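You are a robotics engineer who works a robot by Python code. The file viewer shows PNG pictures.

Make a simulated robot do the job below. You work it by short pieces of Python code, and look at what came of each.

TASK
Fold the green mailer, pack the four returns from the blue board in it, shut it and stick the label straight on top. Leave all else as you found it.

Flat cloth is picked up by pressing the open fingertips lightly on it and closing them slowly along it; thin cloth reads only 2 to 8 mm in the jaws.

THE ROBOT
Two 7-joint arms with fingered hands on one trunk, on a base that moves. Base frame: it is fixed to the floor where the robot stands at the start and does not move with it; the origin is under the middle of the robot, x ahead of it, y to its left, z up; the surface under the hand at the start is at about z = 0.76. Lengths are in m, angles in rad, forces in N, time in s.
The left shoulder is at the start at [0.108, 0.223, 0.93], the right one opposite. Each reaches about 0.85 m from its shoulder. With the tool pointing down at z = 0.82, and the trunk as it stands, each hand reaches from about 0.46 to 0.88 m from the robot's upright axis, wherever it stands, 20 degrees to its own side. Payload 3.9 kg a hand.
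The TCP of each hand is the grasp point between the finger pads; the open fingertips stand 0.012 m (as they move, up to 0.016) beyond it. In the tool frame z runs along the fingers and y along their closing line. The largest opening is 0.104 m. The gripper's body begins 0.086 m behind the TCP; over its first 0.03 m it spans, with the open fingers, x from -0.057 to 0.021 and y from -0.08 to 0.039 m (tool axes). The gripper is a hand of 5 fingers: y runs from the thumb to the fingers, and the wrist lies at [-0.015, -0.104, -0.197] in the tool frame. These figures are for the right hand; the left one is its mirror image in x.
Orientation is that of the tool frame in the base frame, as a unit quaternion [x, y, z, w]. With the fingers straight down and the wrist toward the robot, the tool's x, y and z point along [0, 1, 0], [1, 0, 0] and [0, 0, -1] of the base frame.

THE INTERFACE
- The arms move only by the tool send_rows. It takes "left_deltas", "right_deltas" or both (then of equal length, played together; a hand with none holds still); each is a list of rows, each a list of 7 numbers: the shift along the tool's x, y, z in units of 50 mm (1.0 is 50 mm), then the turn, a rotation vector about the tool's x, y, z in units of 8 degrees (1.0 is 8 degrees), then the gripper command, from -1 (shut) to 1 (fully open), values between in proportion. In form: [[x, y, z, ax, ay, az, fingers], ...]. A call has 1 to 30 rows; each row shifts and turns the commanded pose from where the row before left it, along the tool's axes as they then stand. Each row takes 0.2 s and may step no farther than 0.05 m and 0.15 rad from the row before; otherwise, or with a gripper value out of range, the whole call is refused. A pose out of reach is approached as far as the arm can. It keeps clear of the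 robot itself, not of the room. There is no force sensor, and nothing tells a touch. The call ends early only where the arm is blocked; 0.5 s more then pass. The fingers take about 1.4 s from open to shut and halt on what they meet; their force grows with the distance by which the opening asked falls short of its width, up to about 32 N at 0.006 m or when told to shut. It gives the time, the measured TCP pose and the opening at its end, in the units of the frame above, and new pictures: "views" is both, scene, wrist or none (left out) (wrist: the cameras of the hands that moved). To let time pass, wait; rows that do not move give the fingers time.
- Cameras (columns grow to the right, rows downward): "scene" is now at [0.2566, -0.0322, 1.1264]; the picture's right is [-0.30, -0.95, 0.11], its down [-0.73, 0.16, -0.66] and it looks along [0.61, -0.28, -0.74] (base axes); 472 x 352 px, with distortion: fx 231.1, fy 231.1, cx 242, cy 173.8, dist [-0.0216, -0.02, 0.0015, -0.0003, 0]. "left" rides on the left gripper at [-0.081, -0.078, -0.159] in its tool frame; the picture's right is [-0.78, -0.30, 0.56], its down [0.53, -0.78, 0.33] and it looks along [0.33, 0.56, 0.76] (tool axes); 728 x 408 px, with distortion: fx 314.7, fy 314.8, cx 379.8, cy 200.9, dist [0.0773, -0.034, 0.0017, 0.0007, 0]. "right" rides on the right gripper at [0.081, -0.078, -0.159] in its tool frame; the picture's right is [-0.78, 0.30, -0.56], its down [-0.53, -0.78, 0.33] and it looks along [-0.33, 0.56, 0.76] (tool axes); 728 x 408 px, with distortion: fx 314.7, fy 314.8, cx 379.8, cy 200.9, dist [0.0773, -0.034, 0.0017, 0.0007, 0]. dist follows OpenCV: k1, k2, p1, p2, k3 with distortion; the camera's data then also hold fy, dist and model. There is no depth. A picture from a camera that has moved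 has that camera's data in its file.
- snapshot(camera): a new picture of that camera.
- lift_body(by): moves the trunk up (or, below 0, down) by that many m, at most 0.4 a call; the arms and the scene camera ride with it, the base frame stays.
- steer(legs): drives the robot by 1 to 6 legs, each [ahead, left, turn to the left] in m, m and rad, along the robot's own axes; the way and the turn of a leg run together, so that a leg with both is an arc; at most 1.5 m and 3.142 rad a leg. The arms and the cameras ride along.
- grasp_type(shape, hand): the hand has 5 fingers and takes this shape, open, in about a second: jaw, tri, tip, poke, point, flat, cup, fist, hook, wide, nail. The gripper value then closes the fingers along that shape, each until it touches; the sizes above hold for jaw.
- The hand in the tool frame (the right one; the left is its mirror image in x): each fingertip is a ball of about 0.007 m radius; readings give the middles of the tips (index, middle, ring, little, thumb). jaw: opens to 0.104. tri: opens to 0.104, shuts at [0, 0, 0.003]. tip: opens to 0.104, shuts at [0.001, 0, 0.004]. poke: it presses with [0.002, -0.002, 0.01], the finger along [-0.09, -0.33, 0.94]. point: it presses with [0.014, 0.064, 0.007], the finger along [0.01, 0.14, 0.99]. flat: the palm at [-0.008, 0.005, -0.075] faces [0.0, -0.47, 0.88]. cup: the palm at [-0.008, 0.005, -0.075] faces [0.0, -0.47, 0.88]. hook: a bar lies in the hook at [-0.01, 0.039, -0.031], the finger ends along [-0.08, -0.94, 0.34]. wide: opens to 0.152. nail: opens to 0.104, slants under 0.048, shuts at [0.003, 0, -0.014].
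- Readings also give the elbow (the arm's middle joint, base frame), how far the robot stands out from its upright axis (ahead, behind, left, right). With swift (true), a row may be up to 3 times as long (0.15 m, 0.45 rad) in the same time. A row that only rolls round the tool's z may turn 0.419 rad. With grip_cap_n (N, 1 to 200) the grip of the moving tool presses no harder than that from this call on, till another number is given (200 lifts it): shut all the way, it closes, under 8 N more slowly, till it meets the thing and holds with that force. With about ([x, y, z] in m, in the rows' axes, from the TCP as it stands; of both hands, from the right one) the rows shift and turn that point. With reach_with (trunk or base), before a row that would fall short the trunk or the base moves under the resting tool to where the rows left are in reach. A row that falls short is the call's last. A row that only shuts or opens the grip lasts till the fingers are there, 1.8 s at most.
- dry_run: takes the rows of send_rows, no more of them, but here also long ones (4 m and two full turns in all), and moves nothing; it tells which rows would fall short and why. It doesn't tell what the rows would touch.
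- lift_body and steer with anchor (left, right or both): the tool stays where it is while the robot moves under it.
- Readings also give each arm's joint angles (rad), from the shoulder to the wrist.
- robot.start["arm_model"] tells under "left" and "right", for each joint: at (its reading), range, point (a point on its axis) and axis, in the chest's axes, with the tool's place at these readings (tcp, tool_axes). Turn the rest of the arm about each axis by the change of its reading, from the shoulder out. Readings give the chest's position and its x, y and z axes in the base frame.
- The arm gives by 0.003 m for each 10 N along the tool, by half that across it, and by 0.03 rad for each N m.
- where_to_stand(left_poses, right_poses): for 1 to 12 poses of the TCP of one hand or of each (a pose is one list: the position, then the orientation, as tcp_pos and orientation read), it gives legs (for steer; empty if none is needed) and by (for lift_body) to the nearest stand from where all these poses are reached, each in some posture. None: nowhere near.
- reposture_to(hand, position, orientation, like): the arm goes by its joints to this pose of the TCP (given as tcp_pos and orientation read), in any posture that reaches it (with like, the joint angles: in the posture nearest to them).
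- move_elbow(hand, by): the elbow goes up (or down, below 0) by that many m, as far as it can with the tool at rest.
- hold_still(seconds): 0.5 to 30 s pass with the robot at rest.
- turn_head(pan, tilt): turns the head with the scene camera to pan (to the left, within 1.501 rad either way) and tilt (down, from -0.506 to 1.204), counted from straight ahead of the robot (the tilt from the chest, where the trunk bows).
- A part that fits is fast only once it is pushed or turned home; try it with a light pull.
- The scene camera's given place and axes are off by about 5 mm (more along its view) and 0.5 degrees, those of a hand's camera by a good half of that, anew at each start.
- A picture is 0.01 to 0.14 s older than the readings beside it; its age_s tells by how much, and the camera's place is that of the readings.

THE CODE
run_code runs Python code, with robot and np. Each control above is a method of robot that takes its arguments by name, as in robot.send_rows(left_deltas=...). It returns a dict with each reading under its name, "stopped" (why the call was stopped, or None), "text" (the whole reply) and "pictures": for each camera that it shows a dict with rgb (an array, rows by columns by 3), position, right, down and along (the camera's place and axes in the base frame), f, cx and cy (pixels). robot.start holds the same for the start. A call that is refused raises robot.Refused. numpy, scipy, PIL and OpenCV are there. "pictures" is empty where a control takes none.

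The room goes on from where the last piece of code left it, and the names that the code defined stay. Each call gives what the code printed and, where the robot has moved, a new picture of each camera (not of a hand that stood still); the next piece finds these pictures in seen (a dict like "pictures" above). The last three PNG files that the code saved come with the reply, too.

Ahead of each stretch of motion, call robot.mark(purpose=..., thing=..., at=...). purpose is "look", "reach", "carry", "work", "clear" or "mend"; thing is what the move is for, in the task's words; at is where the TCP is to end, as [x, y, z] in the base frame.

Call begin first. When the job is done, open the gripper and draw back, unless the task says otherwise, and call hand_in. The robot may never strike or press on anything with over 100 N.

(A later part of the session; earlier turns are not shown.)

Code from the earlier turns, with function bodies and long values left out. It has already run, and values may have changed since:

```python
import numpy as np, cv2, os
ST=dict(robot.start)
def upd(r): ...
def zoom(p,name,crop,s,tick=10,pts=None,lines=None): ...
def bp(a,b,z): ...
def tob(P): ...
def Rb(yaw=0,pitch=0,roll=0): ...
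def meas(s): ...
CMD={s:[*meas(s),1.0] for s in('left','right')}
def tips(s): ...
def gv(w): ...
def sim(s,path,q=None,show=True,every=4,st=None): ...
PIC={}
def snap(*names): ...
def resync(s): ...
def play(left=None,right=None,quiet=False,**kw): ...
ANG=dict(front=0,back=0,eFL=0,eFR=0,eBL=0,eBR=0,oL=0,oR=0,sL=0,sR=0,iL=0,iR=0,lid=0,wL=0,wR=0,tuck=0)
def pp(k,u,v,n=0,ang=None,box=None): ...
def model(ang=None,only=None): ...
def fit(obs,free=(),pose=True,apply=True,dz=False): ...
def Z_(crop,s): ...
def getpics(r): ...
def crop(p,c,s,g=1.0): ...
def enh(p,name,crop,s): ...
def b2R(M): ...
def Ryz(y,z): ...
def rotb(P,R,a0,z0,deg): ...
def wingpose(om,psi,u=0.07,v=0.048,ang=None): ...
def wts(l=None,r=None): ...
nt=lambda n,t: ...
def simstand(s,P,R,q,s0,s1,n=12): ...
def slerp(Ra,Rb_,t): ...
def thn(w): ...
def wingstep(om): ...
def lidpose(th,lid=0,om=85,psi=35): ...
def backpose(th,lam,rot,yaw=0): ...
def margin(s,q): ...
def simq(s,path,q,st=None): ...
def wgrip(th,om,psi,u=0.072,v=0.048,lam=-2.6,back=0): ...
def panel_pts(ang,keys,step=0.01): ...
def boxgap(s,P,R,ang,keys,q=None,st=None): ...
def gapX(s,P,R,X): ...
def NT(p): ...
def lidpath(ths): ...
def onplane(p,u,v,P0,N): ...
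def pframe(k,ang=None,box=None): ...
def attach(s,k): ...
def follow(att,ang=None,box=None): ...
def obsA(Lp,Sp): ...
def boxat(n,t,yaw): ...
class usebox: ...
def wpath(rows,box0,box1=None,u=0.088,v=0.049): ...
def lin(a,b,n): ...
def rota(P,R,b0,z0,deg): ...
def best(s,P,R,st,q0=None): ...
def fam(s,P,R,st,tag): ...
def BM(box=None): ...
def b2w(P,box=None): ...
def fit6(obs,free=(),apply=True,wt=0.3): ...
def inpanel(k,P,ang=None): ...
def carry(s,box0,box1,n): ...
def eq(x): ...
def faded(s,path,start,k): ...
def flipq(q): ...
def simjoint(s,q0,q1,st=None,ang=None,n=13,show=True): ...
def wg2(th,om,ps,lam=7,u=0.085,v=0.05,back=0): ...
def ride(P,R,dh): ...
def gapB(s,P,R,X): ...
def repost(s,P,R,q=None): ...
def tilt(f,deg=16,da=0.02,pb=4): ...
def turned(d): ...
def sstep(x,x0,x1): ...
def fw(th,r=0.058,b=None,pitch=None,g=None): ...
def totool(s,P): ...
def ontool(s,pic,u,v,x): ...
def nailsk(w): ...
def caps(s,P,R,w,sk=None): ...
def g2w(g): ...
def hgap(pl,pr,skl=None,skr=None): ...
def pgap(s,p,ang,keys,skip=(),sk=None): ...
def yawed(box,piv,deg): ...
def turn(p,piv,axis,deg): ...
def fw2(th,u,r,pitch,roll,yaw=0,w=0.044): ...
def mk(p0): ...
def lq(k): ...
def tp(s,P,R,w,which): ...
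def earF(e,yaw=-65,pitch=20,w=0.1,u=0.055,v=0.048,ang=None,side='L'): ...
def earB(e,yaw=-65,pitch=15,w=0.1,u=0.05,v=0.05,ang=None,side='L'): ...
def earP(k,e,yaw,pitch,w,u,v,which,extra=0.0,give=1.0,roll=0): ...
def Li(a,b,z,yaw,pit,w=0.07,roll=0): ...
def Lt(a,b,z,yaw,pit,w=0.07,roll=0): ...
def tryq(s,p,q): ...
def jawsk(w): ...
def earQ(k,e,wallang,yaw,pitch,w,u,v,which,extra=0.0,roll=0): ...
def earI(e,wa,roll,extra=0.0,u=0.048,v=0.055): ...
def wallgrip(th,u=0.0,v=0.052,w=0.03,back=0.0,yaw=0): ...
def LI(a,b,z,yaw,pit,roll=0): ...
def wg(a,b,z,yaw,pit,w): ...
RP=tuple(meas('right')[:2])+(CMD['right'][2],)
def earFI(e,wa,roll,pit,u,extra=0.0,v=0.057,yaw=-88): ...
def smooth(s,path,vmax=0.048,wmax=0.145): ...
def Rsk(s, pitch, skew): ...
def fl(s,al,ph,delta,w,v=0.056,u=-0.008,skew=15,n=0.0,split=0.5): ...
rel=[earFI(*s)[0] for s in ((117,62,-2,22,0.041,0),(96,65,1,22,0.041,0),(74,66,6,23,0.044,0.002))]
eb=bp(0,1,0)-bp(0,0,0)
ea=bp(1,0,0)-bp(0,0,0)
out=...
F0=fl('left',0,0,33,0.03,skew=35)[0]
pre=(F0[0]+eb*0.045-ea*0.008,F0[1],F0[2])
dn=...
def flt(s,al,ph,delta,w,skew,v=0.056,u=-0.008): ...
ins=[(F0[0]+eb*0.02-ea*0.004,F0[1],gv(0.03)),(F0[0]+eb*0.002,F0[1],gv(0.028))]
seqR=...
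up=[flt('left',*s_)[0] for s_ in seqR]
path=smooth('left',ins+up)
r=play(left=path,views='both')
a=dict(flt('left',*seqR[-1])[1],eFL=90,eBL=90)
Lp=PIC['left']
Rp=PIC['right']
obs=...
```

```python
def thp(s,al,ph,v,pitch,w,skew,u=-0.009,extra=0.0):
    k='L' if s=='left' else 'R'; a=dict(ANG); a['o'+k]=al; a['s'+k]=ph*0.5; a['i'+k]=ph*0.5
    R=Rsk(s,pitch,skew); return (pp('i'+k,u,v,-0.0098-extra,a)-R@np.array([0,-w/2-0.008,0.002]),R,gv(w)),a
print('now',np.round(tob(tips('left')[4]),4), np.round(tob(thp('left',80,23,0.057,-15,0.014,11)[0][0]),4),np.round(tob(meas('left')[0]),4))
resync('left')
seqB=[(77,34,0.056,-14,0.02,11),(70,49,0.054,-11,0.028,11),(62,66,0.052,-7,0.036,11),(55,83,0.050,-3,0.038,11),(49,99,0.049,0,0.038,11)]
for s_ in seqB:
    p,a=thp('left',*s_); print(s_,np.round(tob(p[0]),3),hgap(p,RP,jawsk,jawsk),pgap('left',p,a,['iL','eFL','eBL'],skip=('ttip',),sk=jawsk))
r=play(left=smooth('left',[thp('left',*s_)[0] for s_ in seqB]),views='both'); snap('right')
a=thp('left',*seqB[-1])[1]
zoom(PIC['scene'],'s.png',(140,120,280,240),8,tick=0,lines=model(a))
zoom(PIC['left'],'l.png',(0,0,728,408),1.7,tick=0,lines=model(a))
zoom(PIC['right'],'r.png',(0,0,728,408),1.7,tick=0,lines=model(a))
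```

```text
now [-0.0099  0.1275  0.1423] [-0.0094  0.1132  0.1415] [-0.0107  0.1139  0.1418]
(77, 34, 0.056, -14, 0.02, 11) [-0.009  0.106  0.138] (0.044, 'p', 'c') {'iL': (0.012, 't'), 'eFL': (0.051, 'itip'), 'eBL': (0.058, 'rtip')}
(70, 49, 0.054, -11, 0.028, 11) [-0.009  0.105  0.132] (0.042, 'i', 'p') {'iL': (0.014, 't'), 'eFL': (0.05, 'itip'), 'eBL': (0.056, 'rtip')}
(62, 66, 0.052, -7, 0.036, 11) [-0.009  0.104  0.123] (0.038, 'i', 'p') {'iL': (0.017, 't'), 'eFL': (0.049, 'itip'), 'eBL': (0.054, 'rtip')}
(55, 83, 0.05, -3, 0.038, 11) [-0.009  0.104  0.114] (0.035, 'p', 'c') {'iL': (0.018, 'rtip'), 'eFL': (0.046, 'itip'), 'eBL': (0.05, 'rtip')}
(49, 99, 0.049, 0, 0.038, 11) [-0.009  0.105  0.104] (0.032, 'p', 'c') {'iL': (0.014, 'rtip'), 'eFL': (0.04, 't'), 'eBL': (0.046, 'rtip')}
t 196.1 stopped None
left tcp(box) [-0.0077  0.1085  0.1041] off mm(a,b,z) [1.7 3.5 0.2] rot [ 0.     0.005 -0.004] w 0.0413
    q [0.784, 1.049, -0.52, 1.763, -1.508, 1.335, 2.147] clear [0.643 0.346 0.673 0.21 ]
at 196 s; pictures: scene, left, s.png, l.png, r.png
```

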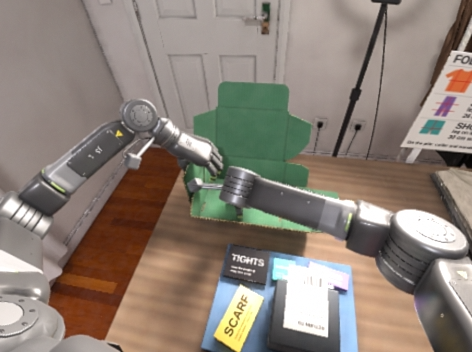

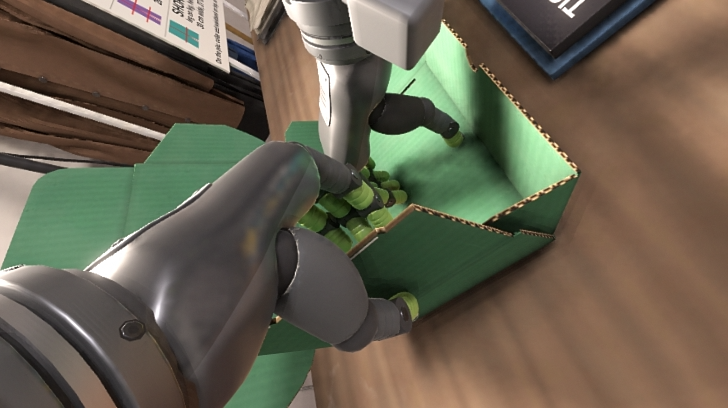

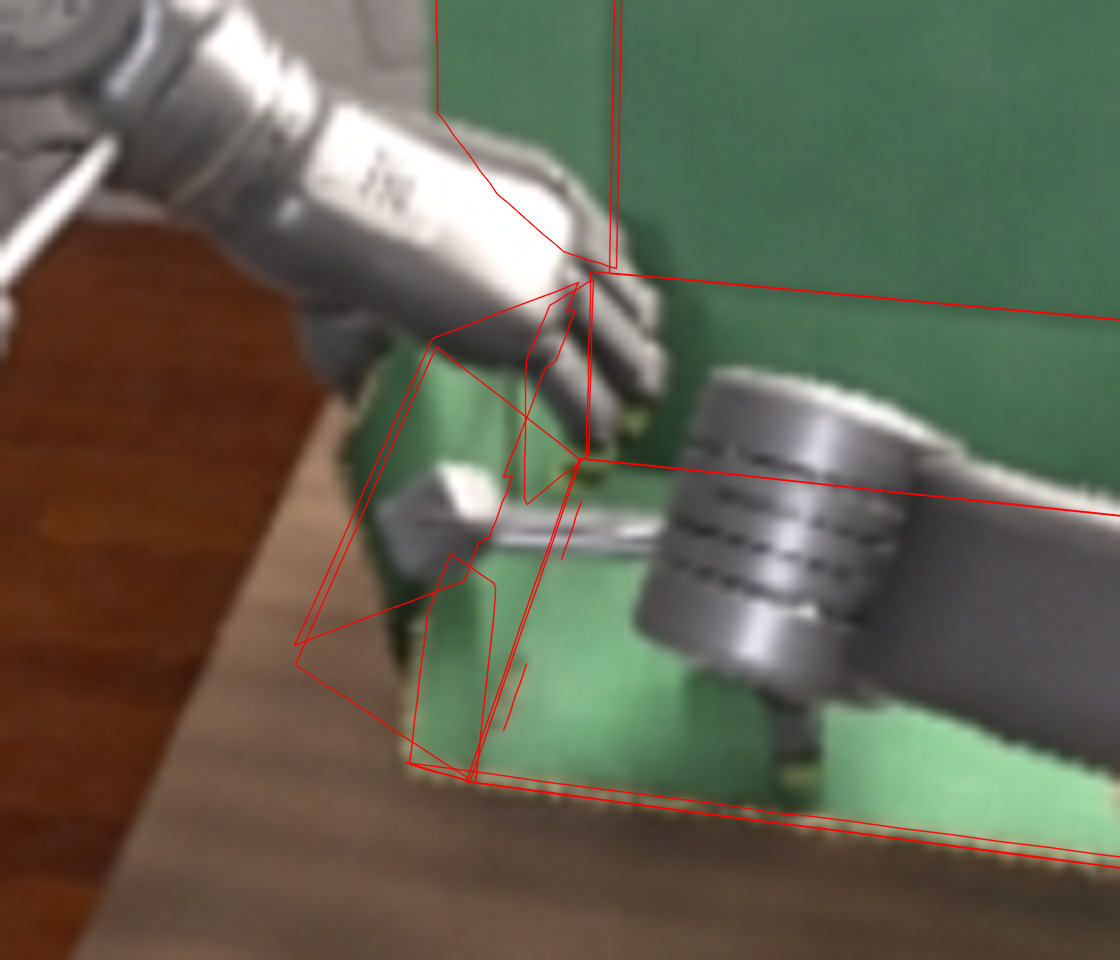

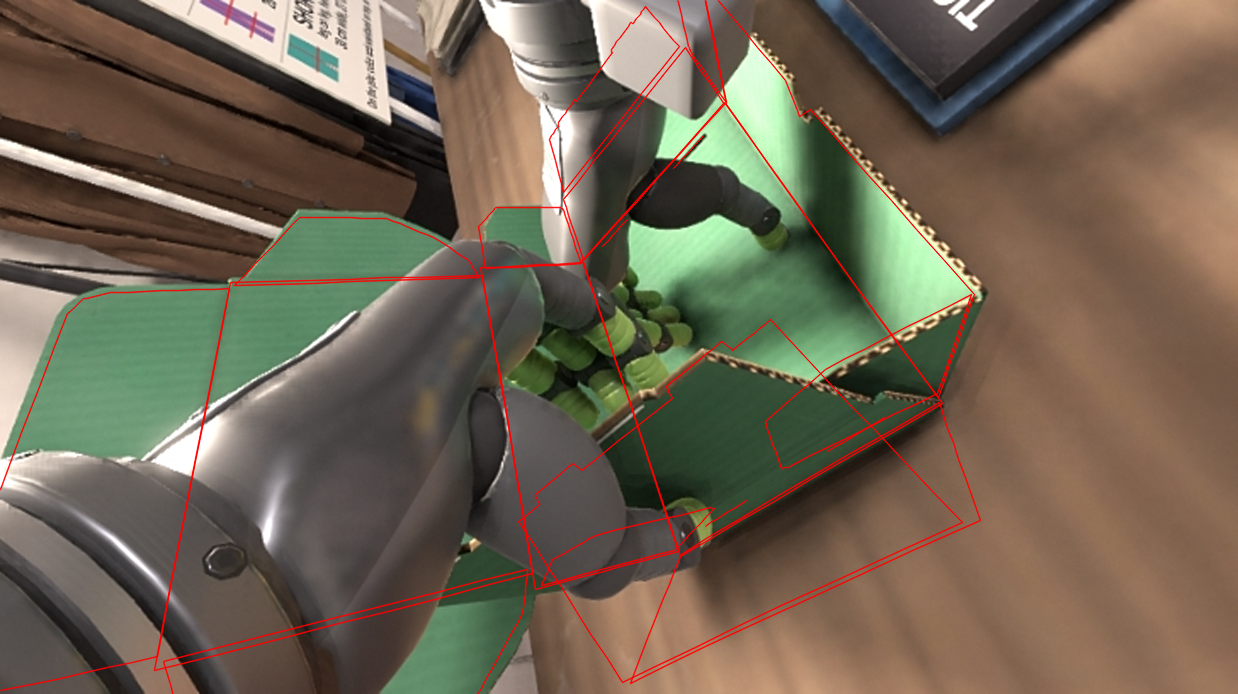

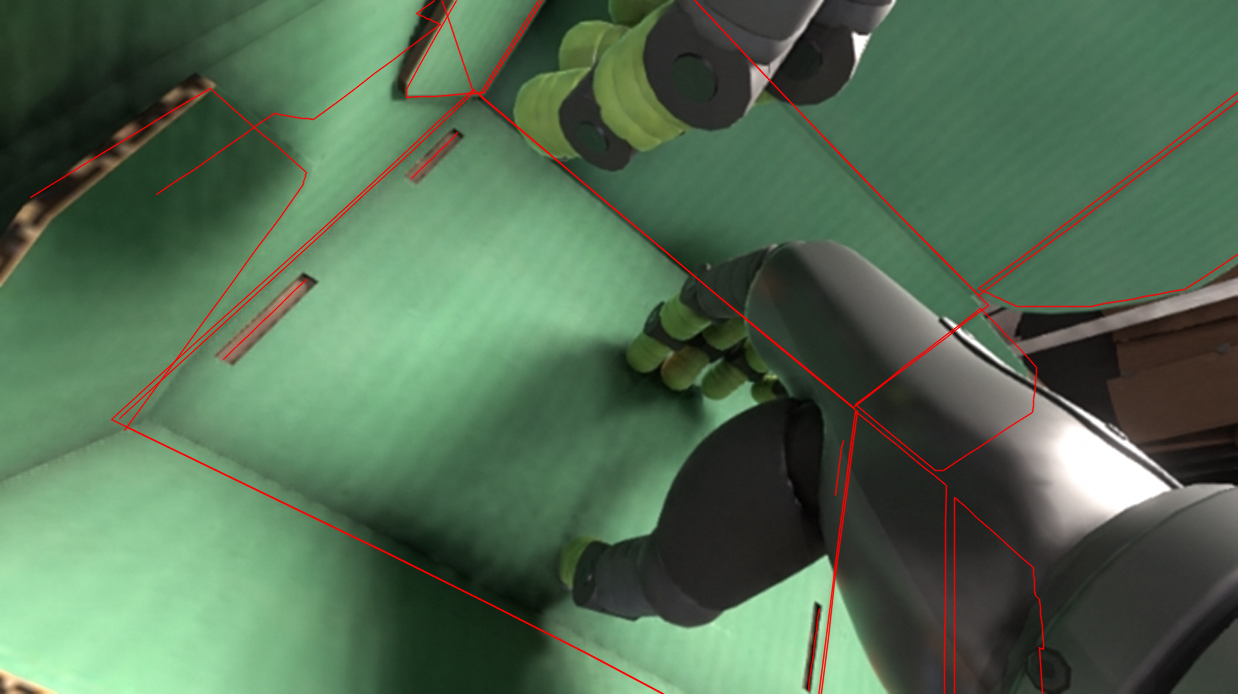

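```python
resync('left')
def pin_(al,ph,pitch,w=0,v=0.058): return fl('left',al,ph,90-al-ph-pitch,w,v=v,u=-0.009,skew=11)
p1=pin_(81,20,-15,0.008)[0]; print(np.round(tob(p1[0]),3))
up2=[(bp(-0.009,0.112,0.117),Rsk('left',-5,11),gv(0.032)),(bp(-0.009,0.114,0.132),Rsk('left',-11,11),gv(0.022)),(p1[0],p1[1],gv(0.012)),(p1[0],p1[1],-1.0),(p1[0],p1[1],-1.0)]
seqC=[(78,31,-18),(74,44,-21),(68,60,-24),(62,77,-26),(56,94,-27)]
for s_ in seqC:
    p,a=pin_(*s_); print(s_,np.round(tob(p[0]),3),hgap(p,RP,jawsk,jawsk),pgap('left',p,a,['eFL','eBL'],sk=jawsk))
robot.mark(purpose="mend", thing="left inner wall of the green mailer", at=[float(x) for x in p1[0]])
r=play(left=up2,grip_cap_n=200)
if ST['left_grip_width']>0.006: r=play(left=[up2[-1]])
robot.mark(purpose="work", thing="left inner wall of the green mailer", at=[float(x) for x in pin_(*seqC[-1])[0][0]])
r=play(left=[pin_(*s_)[0] for s_ in seqC[:3]],views='both'); snap('right')
a=pin_(*seqC[2])[1]
zoom(PIC['scene'],'s.png',(140,120,280,240),8,tick=0,lines=model(a))
zoom(PIC['left'],'l.png',(0,0,728,408),1.7,tick=0,lines=model(a))
```

```text
[-0.009  0.119  0.143]
(78, 31, -18) [-0.009  0.115  0.14 ] (0.044, 'p', 'c') {'eFL': (0.048, 'itip'), 'eBL': (0.054, 'rtip')}
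(74, 44, -21) [-0.009  0.112  0.135] (0.041, 'p', 'c') {'eFL': (0.044, 'itip'), 'eBL': (0.051, 'rtip')}
(68, 60, -24) [-0.009  0.111  0.127] (0.038, 'p', 'c') {'eFL': (0.038, 'itip'), 'eBL': (0.044, 'rtip')}
(62, 77, -26) [-0.009  0.11   0.116] (0.035, 'i', 'p') {'eFL': (0.031, 'itip'), 'eBL': (0.036, 'rtip')}
(56, 94, -27) [-0.009  0.11   0.102] (0.027, 'i', 'p') {'eFL': (0.025, 'itip'), 'eBL': (0.029, 'rtip')}
t 197.9 stopped None
left tcp(box) [-0.0097  0.1179  0.1394] off mm(a,b,z) [-0.7 -1.2 -3.5] rot [-0.002  0.005 -0.002] w 0.0079
    q [1.016, 0.997, -0.639, 1.812, -1.676, 1.592, 2.306] clear [0.636 0.35  0.655 0.242]
t 198.5 stopped None
left tcp(box) [-0.0095  0.1179  0.1396] off mm(a,b,z) [-0.5 -1.2 -3.3] rot [-0.002  0.005 -0.004] w 0.0067
    q [1.018, 0.995, -0.639, 1.81, -1.674, 1.593, 2.304] clear [0.636 0.35  0.655 0.242]
t 199.6 stopped None
left tcp(box) [-0.0091  0.1088  0.1314] off mm(a,b,z) [-0.1 -1.9  4.6] rot [-0.002 -0.001 -0.005] w 0.0063
    q [1.086, 0.918, -0.744, 1.827, -1.817, 1.691, 2.372] clear [0.61  0.327 0.63  0.241]
at 200 s; pictures: scene, left, s.png, l.png
```

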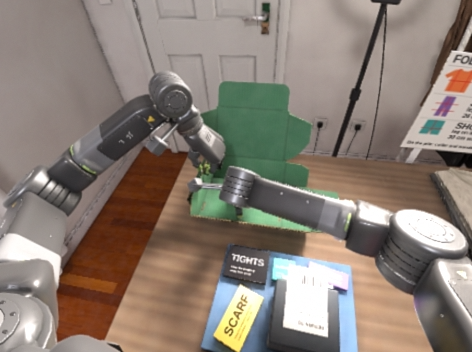

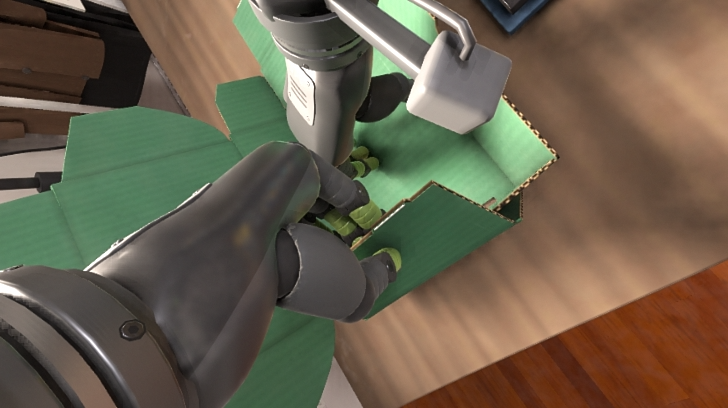

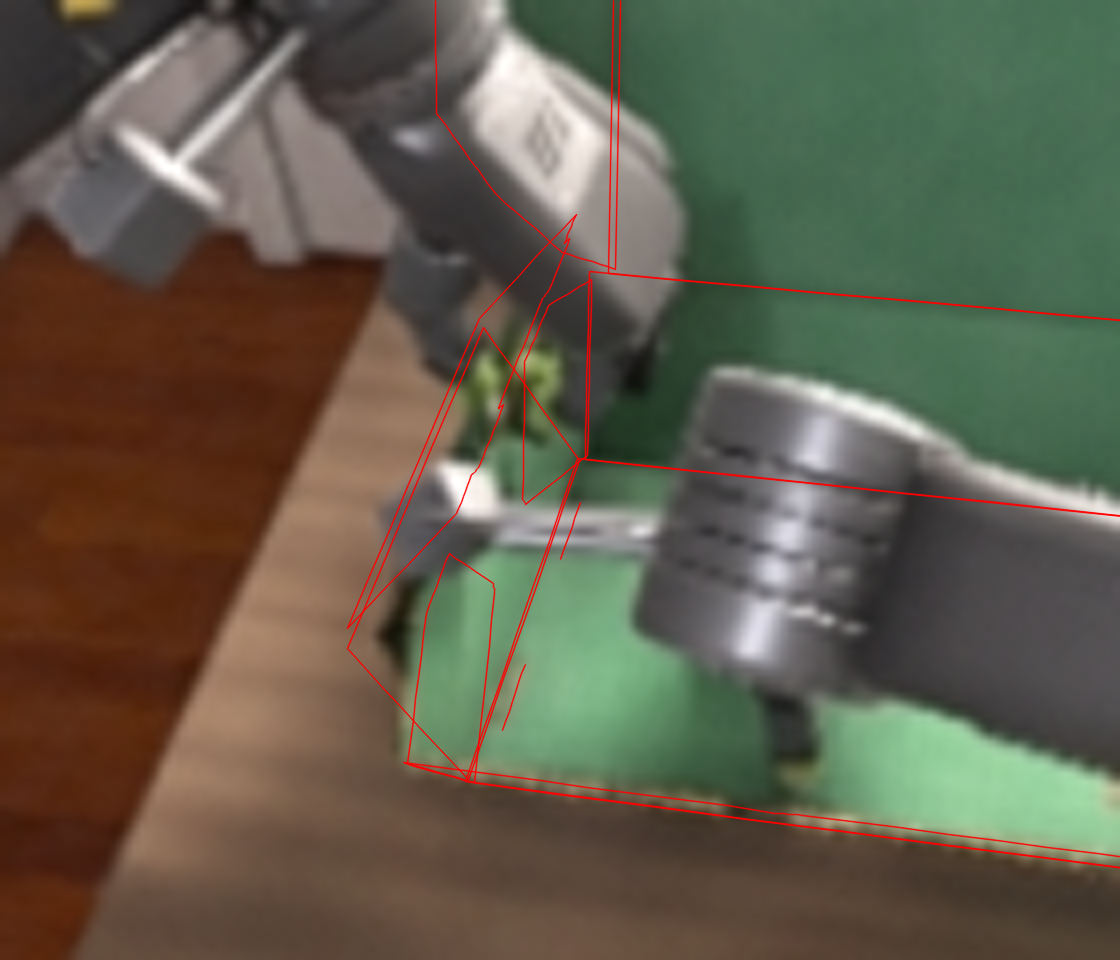

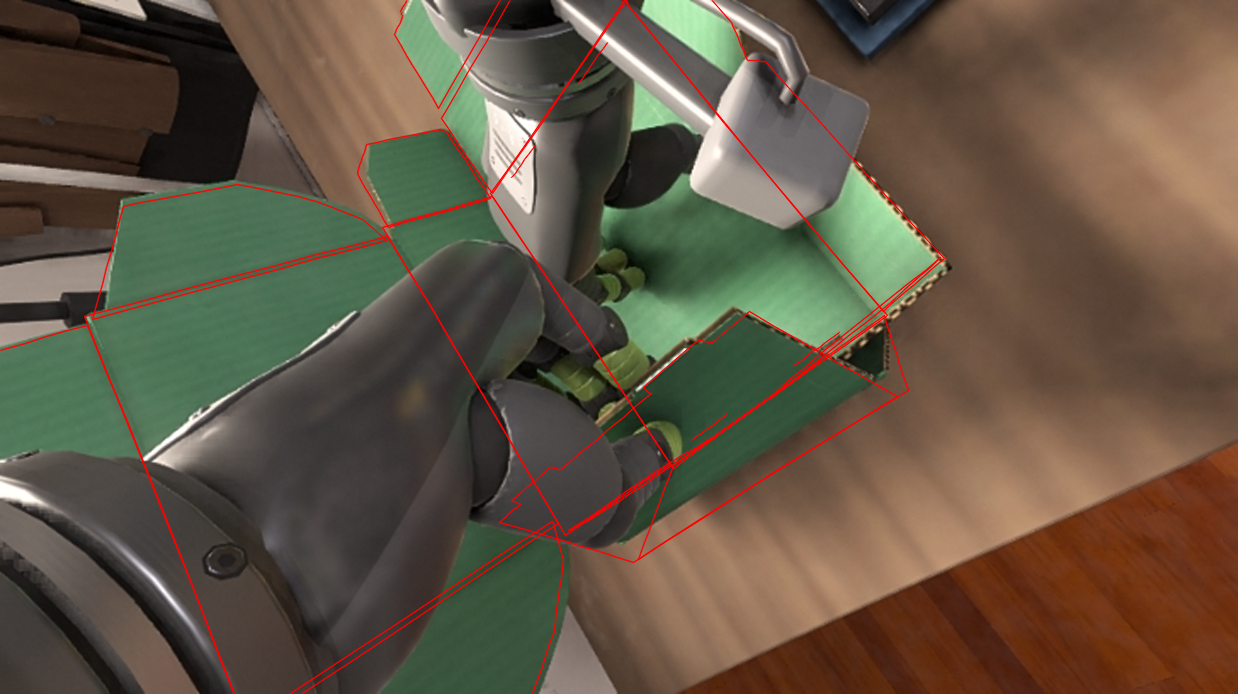

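```python
seqC=[(62,77,-26),(56,92,-27),(51,104,-27)]
for s_ in seqC:
    p,a=pin_(*s_); print(s_,np.round(tob(p[0]),3),hgap(p,RP,jawsk,jawsk),pgap('left',p,a,['eFL','eBL'],sk=jawsk))
r=play(left=[pin_(*s_)[0] for s_ in seqC],views='both'); snap('right')
a=pin_(56,90,0)[1]
zoom(PIC['scene'],'s.png',(140,120,280,240),8,tick=0,lines=model(a))
zoom(PIC['left'],'l.png',(0,0,728,408),1.7,tick=0,lines=model(a))
zoom(PIC['left'],'l2.png',(364,100,620,356),4,tick=20)
```

```text
(62, 77, -26) [-0.009  0.11   0.116] (0.035, 'i', 'p') {'eFL': (0.031, 'itip'), 'eBL': (0.036, 'rtip')}
(56, 92, -27) [-0.009  0.111  0.104] (0.028, 'i', 'p') {'eFL': (0.025, 'itip'), 'eBL': (0.029, 'rtip')}
(51, 104, -27) [-0.009  0.113  0.094] (0.025, 'i', 'p') {'eFL': (0.02, 'itip'), 'eBL': (0.023, 'rtip')}
t 200.7 stopped None
left tcp(box) [-0.0105  0.1134  0.0998] off mm(a,b,z) [-1.5  0.2  6. ] rot [ 0.016 -0.004 -0.007] w 0.0067
    q [1.051, 0.904, -0.796, 1.82, -1.897, 1.679, 2.365] clear [0.609 0.309 0.629 0.211]
at 201 s; pictures: scene, left, s.png, l.png, l2.png
```

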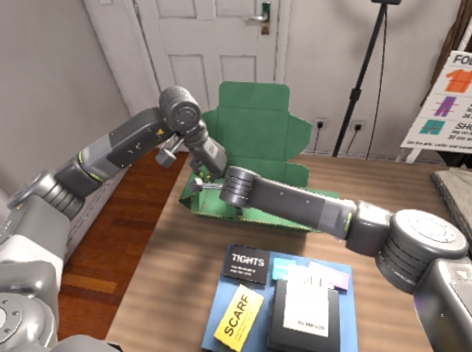

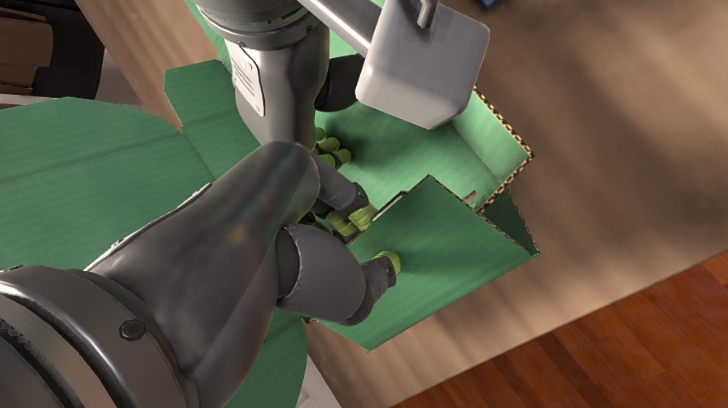

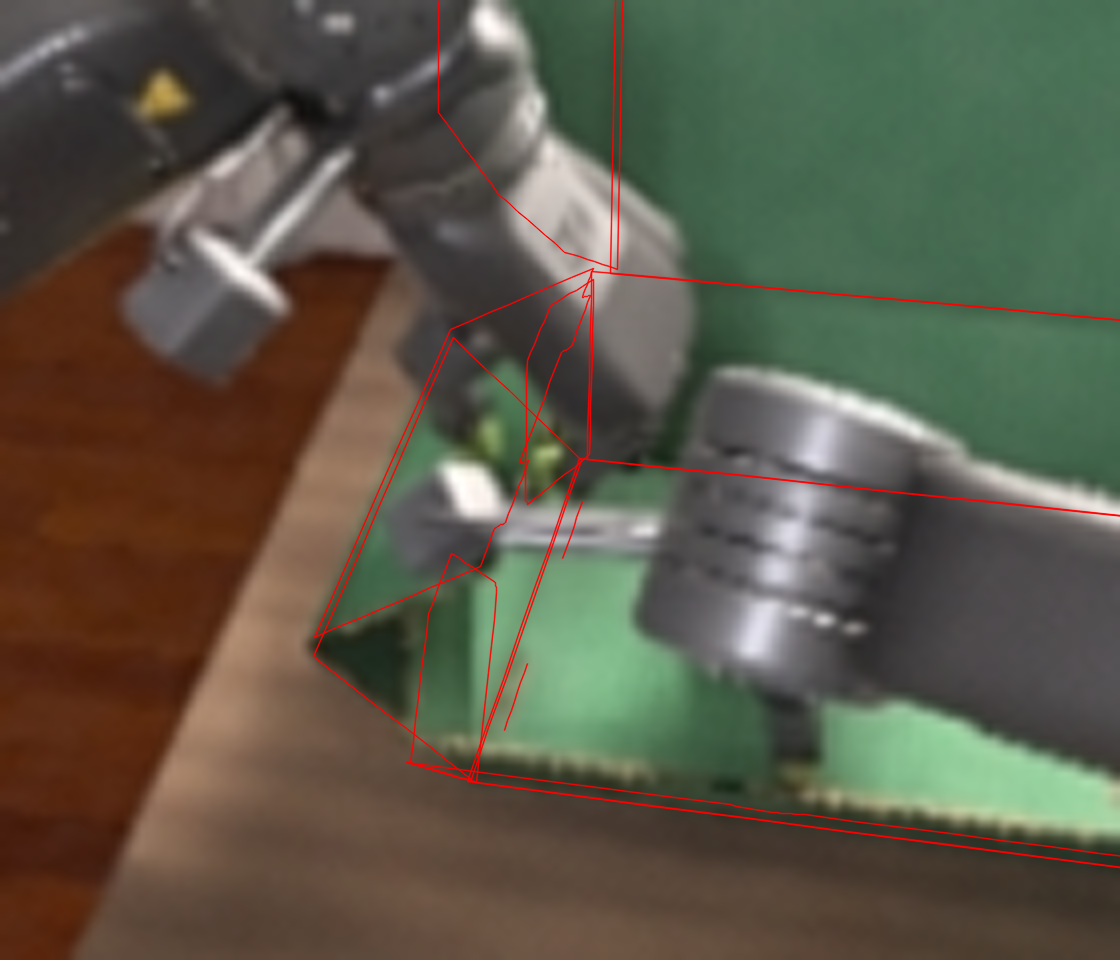

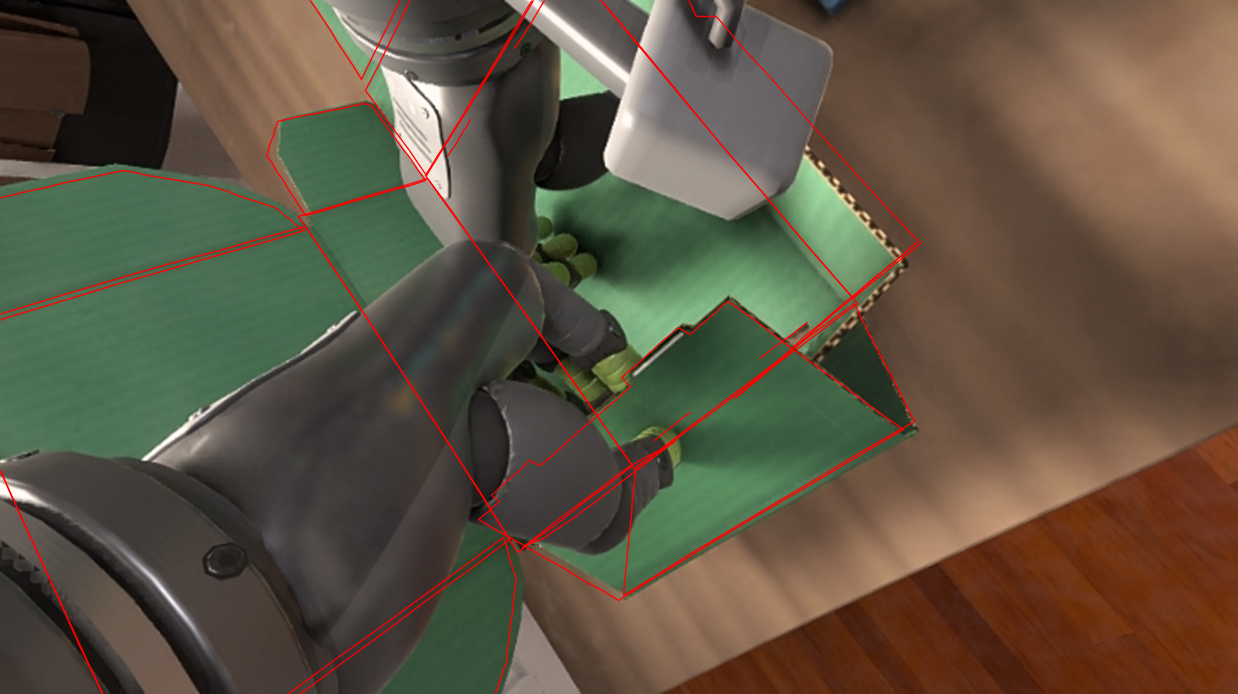

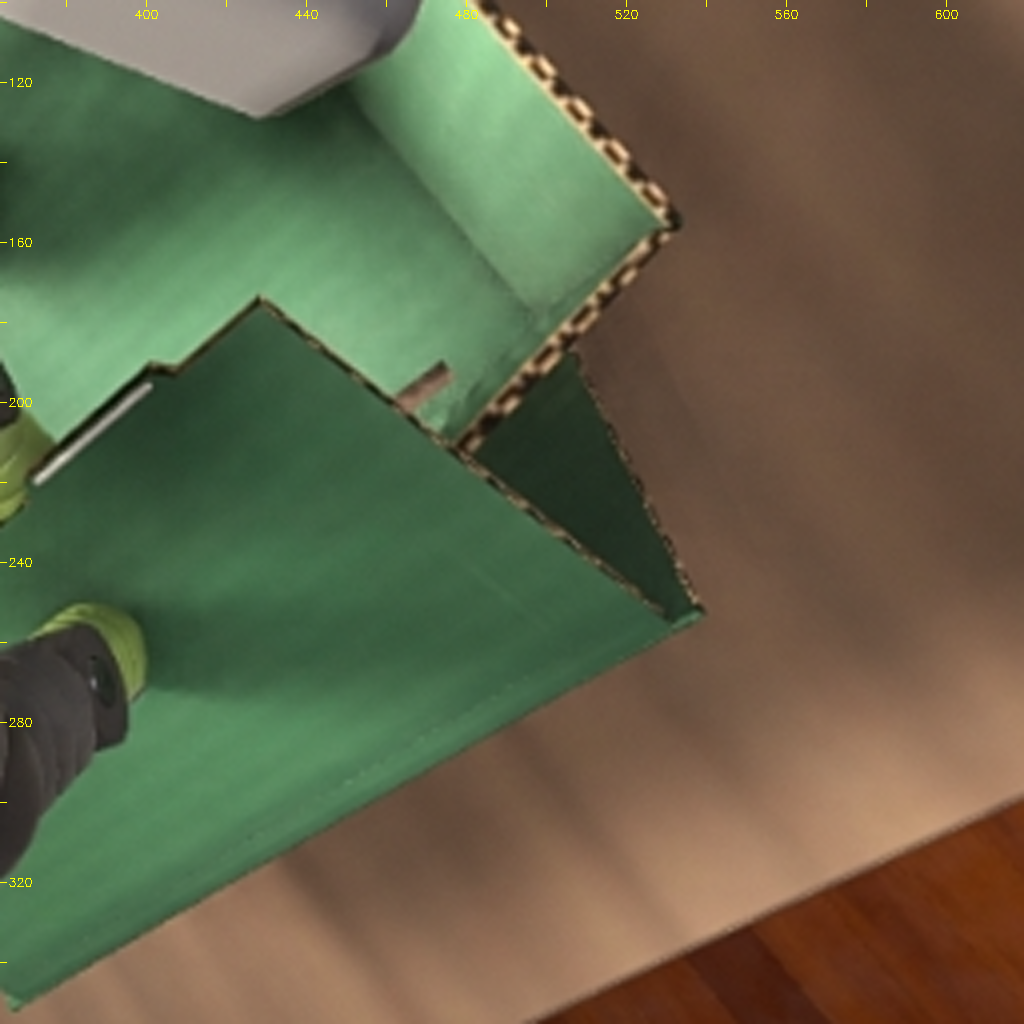

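```python
Lp=PIC['left'];Rp=PIC['right']
ANG.update(oL=56,sL=45,iL=45,front=70)
obs=[(Lp,'iL',-0.0703,0.0766,428,174),(Lp,'oL',-0.0774,0.0776,539,252),(Lp,'oL',0.0774,0.0776,368,352),(Lp,'iL',-0.0745,0,531,254),(Lp,'front',0.116,0.0768,532,155),(Lp,'floor',0.1115,-0.055,474.5,192),
(Lp,'eBR',0.0584,0.071,279/1.7,121/1.7),(Lp,'lid',-0.1083,0,303/1.7,226/1.7)]
fit(obs,free=('front','back','oL','sL','iL'),pose=False)
print('thumb',inpanel('iL',tips('left')[4]),[np.round(tob(t),3) for t in tips('left')])
zoom(PIC['right'],'r.png',(0,0,728,408),1.7,tick=0,lines=model())
zoom(PIC['left'],'l2.png',(364,100,620,356),4,tick=0,lines=model())
```

```text
box [ 0.8249 -0.036   0.761 ] yaw -20.98 moved [0. 0. 0.] {'front': np.float64(67.2), 'back': np.float64(58.7), 'oL': np.float64(54.3), 'sL': np.float64(57.6), 'iL': np.float64(36.6)} res [ 1.6 -0.1  0.7 -2.6  0.2 -0.9  1.  -1.5 -2.6 -3.5 -1.1 -2.9 -1.2 -0.   1.1 -0. ]
thumb [[-0.0104  0.0542 -0.0025]] [array([-0.014,  0.11 ,  0.093]), array([0.   , 0.107, 0.096]), array([0.017, 0.101, 0.099]), array([0.029, 0.089, 0.108]), array([-0.01 ,  0.116,  0.102])]
at 201 s; pictures: r.png, l2.png
```

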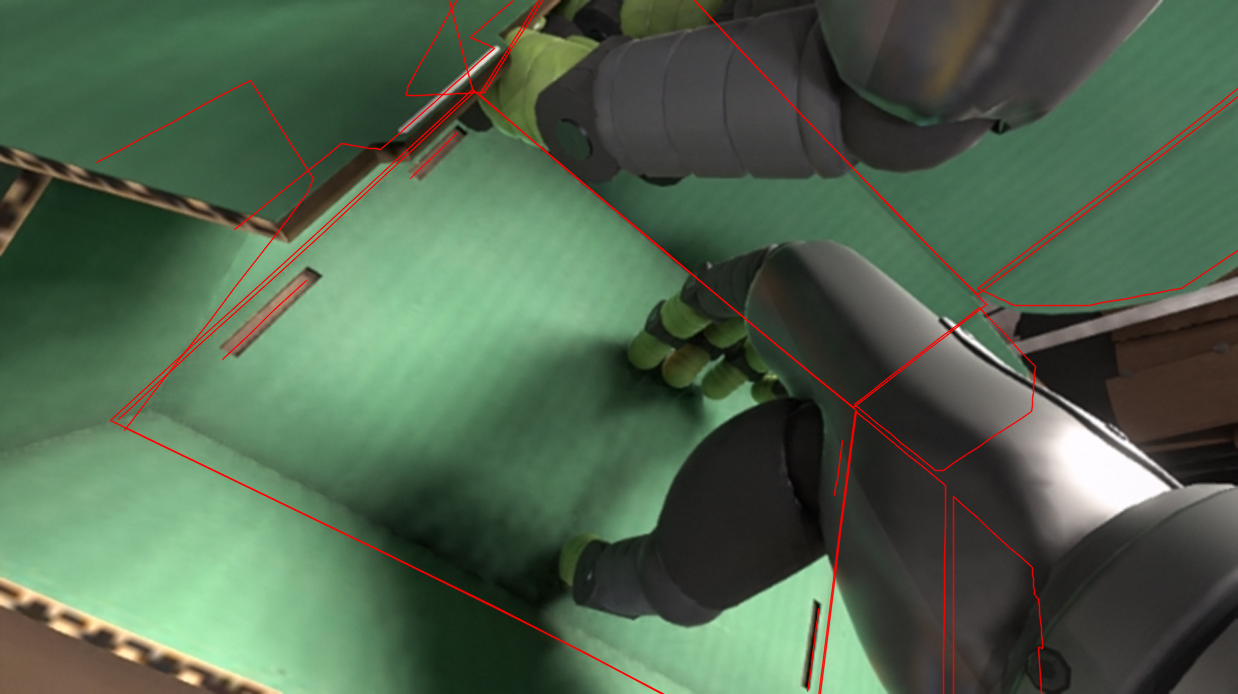

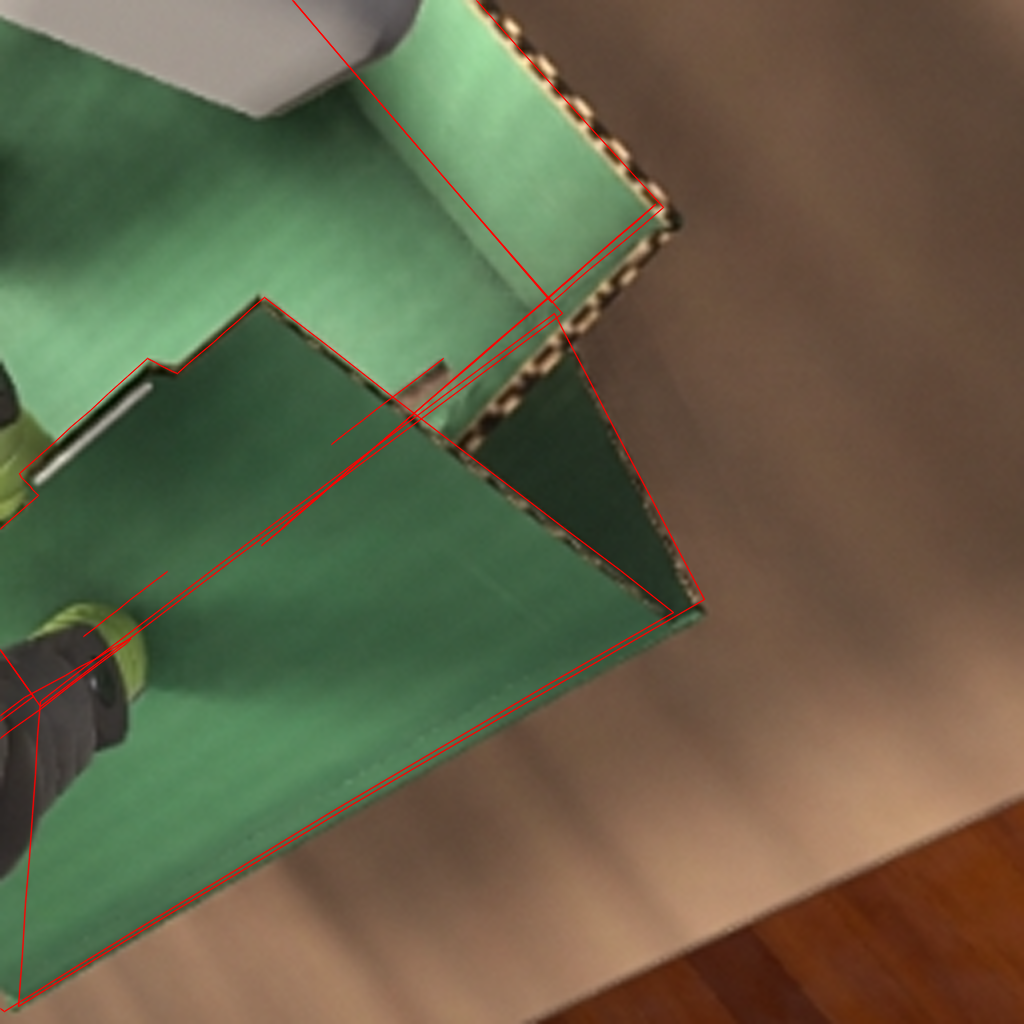

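```python
ANG.update(oL=42,sL=28,iL=19,front=67,eFL=72,eBL=78)
def thp(s,al,ph,v,pitch,w,skew,u=-0.009,extra=0.0):
    k='L' if s=='left' else 'R'; a=dict(ANG); a['o'+k]=al; a['s'+k]=ph*0.6; a['i'+k]=ph*0.4
    R=Rsk(s,pitch,skew); return (pp('i'+k,u,v,-0.0098-extra,a)-R@np.array([0,-w/2-0.008,0.002]),R,gv(w)),a
def fip(s,al,ph,v,pitch,w,skew,u=-0.002,extra=0.0,split=0.6):
    # middle fingertip on the inner wall's outer face
    k='L' if s=='left' else 'R'; a=dict(ANG); a['o'+k]=al; a['s'+k]=ph*split; a['i'+k]=ph*(1-split)
    R=Rsk(s,pitch,skew); return (pp('i'+k,u,v,-0.009-extra,a)-R@np.array([0.011*(1 if s=='left' else -1),w/2+0.007,0.004]),R,gv(w)),a
relL=[thp('left',*s_)[0] for s_ in ((53,88,0.054,-24,0.018,11),(50,74,0.055,-16,0.028,10),(46,59,0.057,-8,0.034,9),(42,45,0.062,0,0.034,8))]
ovr=[(bp(-0.01,0.174,0.137),Rsk('left',8,8),gv(0.03)),(bp(-0.01,0.183,0.154),Rsk('left',16,8),gv(0.03)),(bp(-0.01,0.203,0.158),Rsk('left',24,8),gv(0.036)),(bp(-0.01,0.222,0.148),Rsk('left',32,8),gv(0.046)),(bp(-0.01,0.232,0.128),Rsk('left',40,8),gv(0.058))]
C0=fip('left',42,47,0.062,48,0.067,8,extra=0.012)[0]
for p in relL[2:]+ovr+[C0]: print(np.round(tob(p[0]),3),pgap('left',p,ANG,['iL','oL','wL'],sk=jawsk))
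sim('left',smooth('left',relL+ovr+[C0]),every=100)
def lidgrip(back,pitch,w,lid=2,up=0.0,off=0.0,u=-0.03):
    a=dict(ANG,back=back,lid=lid); return (pp('tuck',u,0.05+up,off,a),Rb(0,pitch,0),gv(w) if w>0 else -1.0),a
print(np.round(tob(lidgrip(59,20,0.05)[0][0]),3),np.round(tob(lidgrip(88,20,0,lid=5)[0][0]),3))
rp=[wg(-0.018,-0.004,0.03,0,0,0.07),wg(-0.012,-0.006,0.075,0,2,0.066),wg(0.005,-0.01,0.12,0,5,0.06),wg(0.03,-0.014,0.16,0,8,0.056),wg(0.06,-0.018,0.198,0,11,0.052),wg(0.093,-0.022,0.233,0,14,0.05),wg(0.128,-0.026,0.263,0,17,0.05),wg(0.168,-0.03,0.282,0,20,0.05),wg(0.205,-0.03,0.284,0,22,0.05),wg(0.216,-0.03,0.265,0,22,0.05),wg(0.21,-0.03,0.246,0,22,0.05)]
for p in rp[2:]: print(np.round(tob(p[0]),3),pgap('right',p,ANG,['lid','tuck'],sk=jawsk))
pull=[lidgrip(b_,p_,w_,lid=l_)[0] for b_,p_,w_,l_ in ((64,20,0.035,3),(70,18,0.02,4),(77,16,0.008,4),(83,14,0,5),(88,12,0,5))]
sim('right',smooth('right',rp+pull),every=3)
```

```text
[-0.009  0.143  0.121] {'iL': (-0.002, 'ttip'), 'oL': (0.06, 'ttip'), 'wL': (0.098, 'l')}
[-0.009  0.167  0.124] {'iL': (0.003, 'ttip'), 'oL': (0.061, 'ttip'), 'wL': (0.096, 'l')}
[-0.01   0.174  0.137] {'iL': (0.008, 'ttip'), 'oL': (0.071, 'ttip'), 'wL': (0.102, 'l')}
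[-0.01   0.183  0.154] {'iL': (0.017, 'ttip'), 'oL': (0.087, 'ttip'), 'wL': (0.109, 'l')}
[-0.01   0.203  0.158] {'iL': (0.017, 'itip'), 'oL': (0.095, 'ttip'), 'wL': (0.113, 'l')}
[-0.01   0.222  0.148] {'iL': (0.018, 'itip'), 'oL': (0.095, 'ttip'), 'wL': (0.115, 'l')}
[-0.01   0.232  0.128] {'iL': (0.016, 'itip'), 'oL': (0.087, 'ttip'), 'wL': (0.113, 'l')}
[-0.013  0.229  0.094] {'iL': (0.011, 'itip'), 'oL': (0.063, 'itip'), 'wL': (0.111, 'l')}
9 [ 0.48  1.   -0.18  1.01 -0.67  1.63  1.39] elbow [0.662 0.428 0.943] card/printer/sign/table [0.643 0.36  0.847 0.14 ] err 0.0001
left rows 10 min clear [0.613 0.316 0.63  0.14 ] max err 0.0001
[ 0.215 -0.03   0.243] [ 0.071 -0.03   0.279]
[ 0.005 -0.01   0.12 ] {'lid': (0.083, 'mtip'), 'tuck': (0.14, 'r')}
[ 0.03  -0.014  0.16 ] {'lid': (0.084, 'mtip'), 'tuck': (0.113, 'm')}
[ 0.06  -0.018  0.198] {'lid': (0.079, 'mtip'), 'tuck': (0.09, 'mtip')}
[ 0.093 -0.022  0.233] {'lid': (0.069, 'mtip'), 'tuck': (0.069, 'mtip')}
[ 0.128 -0.026  0.263] {'lid': (0.069, 'mtip'), 'tuck': (0.054, 'mtip')}
[ 0.168 -0.03   0.282] {'lid': (0.08, 'ttip'), 'tuck': (0.032, 'mtip')}
[ 0.205 -0.03   0.284] {'lid': (0.065, 'ttip'), 'tuck': (0.026, 'mtip')}
[ 0.216 -0.03   0.265] {'lid': (0.044, 'ttip'), 'tuck': (0.016, 'mtip')}
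[ 0.21  -0.03   0.246] {'lid': (0.027, 'ttip'), 'tuck': (0.005, 'rtip')}
2 [ 1.45 -0.14 -1.5   1.37  0.66 -1.44  1.33] elbow [ 0.511 -0.247  1.038] card/printer/sign/table [0.166 0.199 0.486 0.201] err 0.0000
5 [ 1.58 -0.16 -1.42  1.27  0.68 -1.41  1.24] elbow [ 0.518 -0.247  1.081] card/printer/sign/table [0.179 0.248 0.481 0.278] err 0.0000
8 [ 1.67 -0.2  -1.37  1.09  0.69 -1.32  1.12] elbow [ 0.523 -0.233  1.11 ] card/printer/sign/table [0.201 0.275 0.481 0.327] err 0.0000
11 [ 1.79 -0.35 -1.44  0.52  0.79 -0.94  0.92] elbow [ 0.532 -0.184  1.143] card/printer/sign/table [0.253 0.288 0.423 0.345] err 0.0251
14 [ 1.78 -0.35 -1.55  0.58  0.88 -0.94  0.97] elbow [ 0.532 -0.184  1.139] card/printer/sign/table [0.252 0.286 0.442 0.341] err 0.0111
17 [ 1.87 -0.18 -1.51  1.06  0.94 -1.26  1.15] elbow [ 0.516 -0.236  1.169] card/printer/sign/table [0.226 0.306 0.477 0.345] err 0.0000
18 [ 1.88 -0.15 -1.5   1.16  0.96 -1.33  1.19] elbow [ 0.511 -0.246  1.173] card/printer/sign/table [0.221 0.309 0.485 0.345] err 0.0000
right rows 19 min clear [0.166 0.157 0.416 0.136] max err 0.0320
at 201 s; pictures: none, as the robot has not moved
```

```python
def hook(back,pitch,w,lid=2,v=0.056,extra=0.002,u=-0.06):
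    a=dict(ANG,back=back,lid=lid); R=Rb(0,pitch,0)
    return (pp('tuck',u,v,-0.009-extra,a)-R@np.array([-0.011,w/2+0.007,0.004]),R,gv(w)),a
for pit,w,v,ex in ((34,0.066,0.06,0.006),(40,0.07,0.062,0.008),(46,0.08,0.064,0.008)):
    p,a=hook(59,pit,w,v=v,extra=ex); print(pit,np.round(tob(p[0]),3),pgap('right',p,ANG,['lid','tuck'],sk=jawsk),pgap('right',p,ANG,['tuck'],sk=jawsk,skip=('itip','mtip','rtip','i','m','r','l')),tryq('right',p,np.array(ST['right_joint angles']))[1])
```

```text
34 [ 0.198 -0.049  0.225] {'lid': (0.016, 'ttip'), 'tuck': (-0.005, 'm')} {'tuck': (0.018, 'ttip')} marg 0.16 err 0.000 jump 0.14 clear [0.17 0.16 0.43 0.14] q [ 1.61 -0.24 -1.51  0.81  0.35 -0.91  1.28]
40 [ 0.201 -0.049  0.221] {'lid': (0.008, 'ttip'), 'tuck': (-0.005, 'm')} {'tuck': (0.015, 'ttip')} marg 0.18 err 0.000 jump 0.13 clear [0.17 0.16 0.43 0.14] q [ 1.58 -0.22 -1.55  0.85  0.18 -0.9   1.43]
46 [ 0.201 -0.049  0.216] {'lid': (0.002, 'ttip'), 'tuck': (-0.005, 'm')} {'tuck': (0.02, 'ttip')} marg 0.19 err 0.000 jump 0.13 clear [0.16 0.16 0.43 0.14] q [ 1.54 -0.21 -1.6   0.89  0.   -0.91  1.58]
at 201 s; pictures: none, as the robot has not moved
```

```python
rp=[wg(-0.018,-0.004,0.03,0,0,0.07),wg(-0.012,-0.008,0.075,0,4,0.068),wg(0.003,-0.014,0.118,0,9,0.066),wg(0.026,-0.021,0.157,0,14,0.066),wg(0.055,-0.028,0.193,0,19,0.066),wg(0.087,-0.035,0.226,0,24,0.066),wg(0.122,-0.042,0.252,0,29,0.066),wg(0.16,-0.047,0.266,0,33,0.066),wg(0.192,-0.05,0.262,0,36,0.066),wg(0.208,-0.05,0.246,0,36,0.066),wg(0.205,-0.05,0.232,0,36,0.066)]
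print([pgap('right',p,ANG,['tuck'],sk=jawsk)['tuck'] for p in rp[5:]])
sim('right',smooth('right',rp),every=100)
robot.mark(purpose="reach", thing="left inner wall of the green mailer", at=[float(x) for x in C0[0]])
r=play(left=smooth('left',relL+ovr+[C0]),views='both')
zoom(PIC['scene'],'s.png',(140,120,280,240),8,tick=0,lines=model())
zoom(PIC['left'],'l.png',(0,0,728,408),1.7,tick=0,lines=model())
```

```text
[(0.07, 'mtip'), (0.055, 'mtip'), (0.031, 'mtip'), (0.014, 'mtip'), (0.009, 'mtip'), (0.001, 'mtip')]
10 [ 1.61 -0.25 -1.5   0.78  0.31 -0.88  1.29] elbow [ 0.527 -0.217  1.088] card/printer/sign/table [0.208 0.248 0.43  0.297] err 0.0000
right rows 11 min clear [0.156 0.157 0.429 0.136] max err 0.0001
t 203.2 stopped None
left tcp(box) [-0.0138  0.2279  0.0931] off mm(a,b,z) [-0.3 -1.6 -0.7] rot [-0.012 -0.003 -0.   ] w 0.0652
    q [0.45, 1.011, -0.182, 1.028, -0.637, 1.627, 1.375] clear [0.643 0.36  0.847 0.137]
at 203 s; pictures: scene, left, s.png, l.png
```

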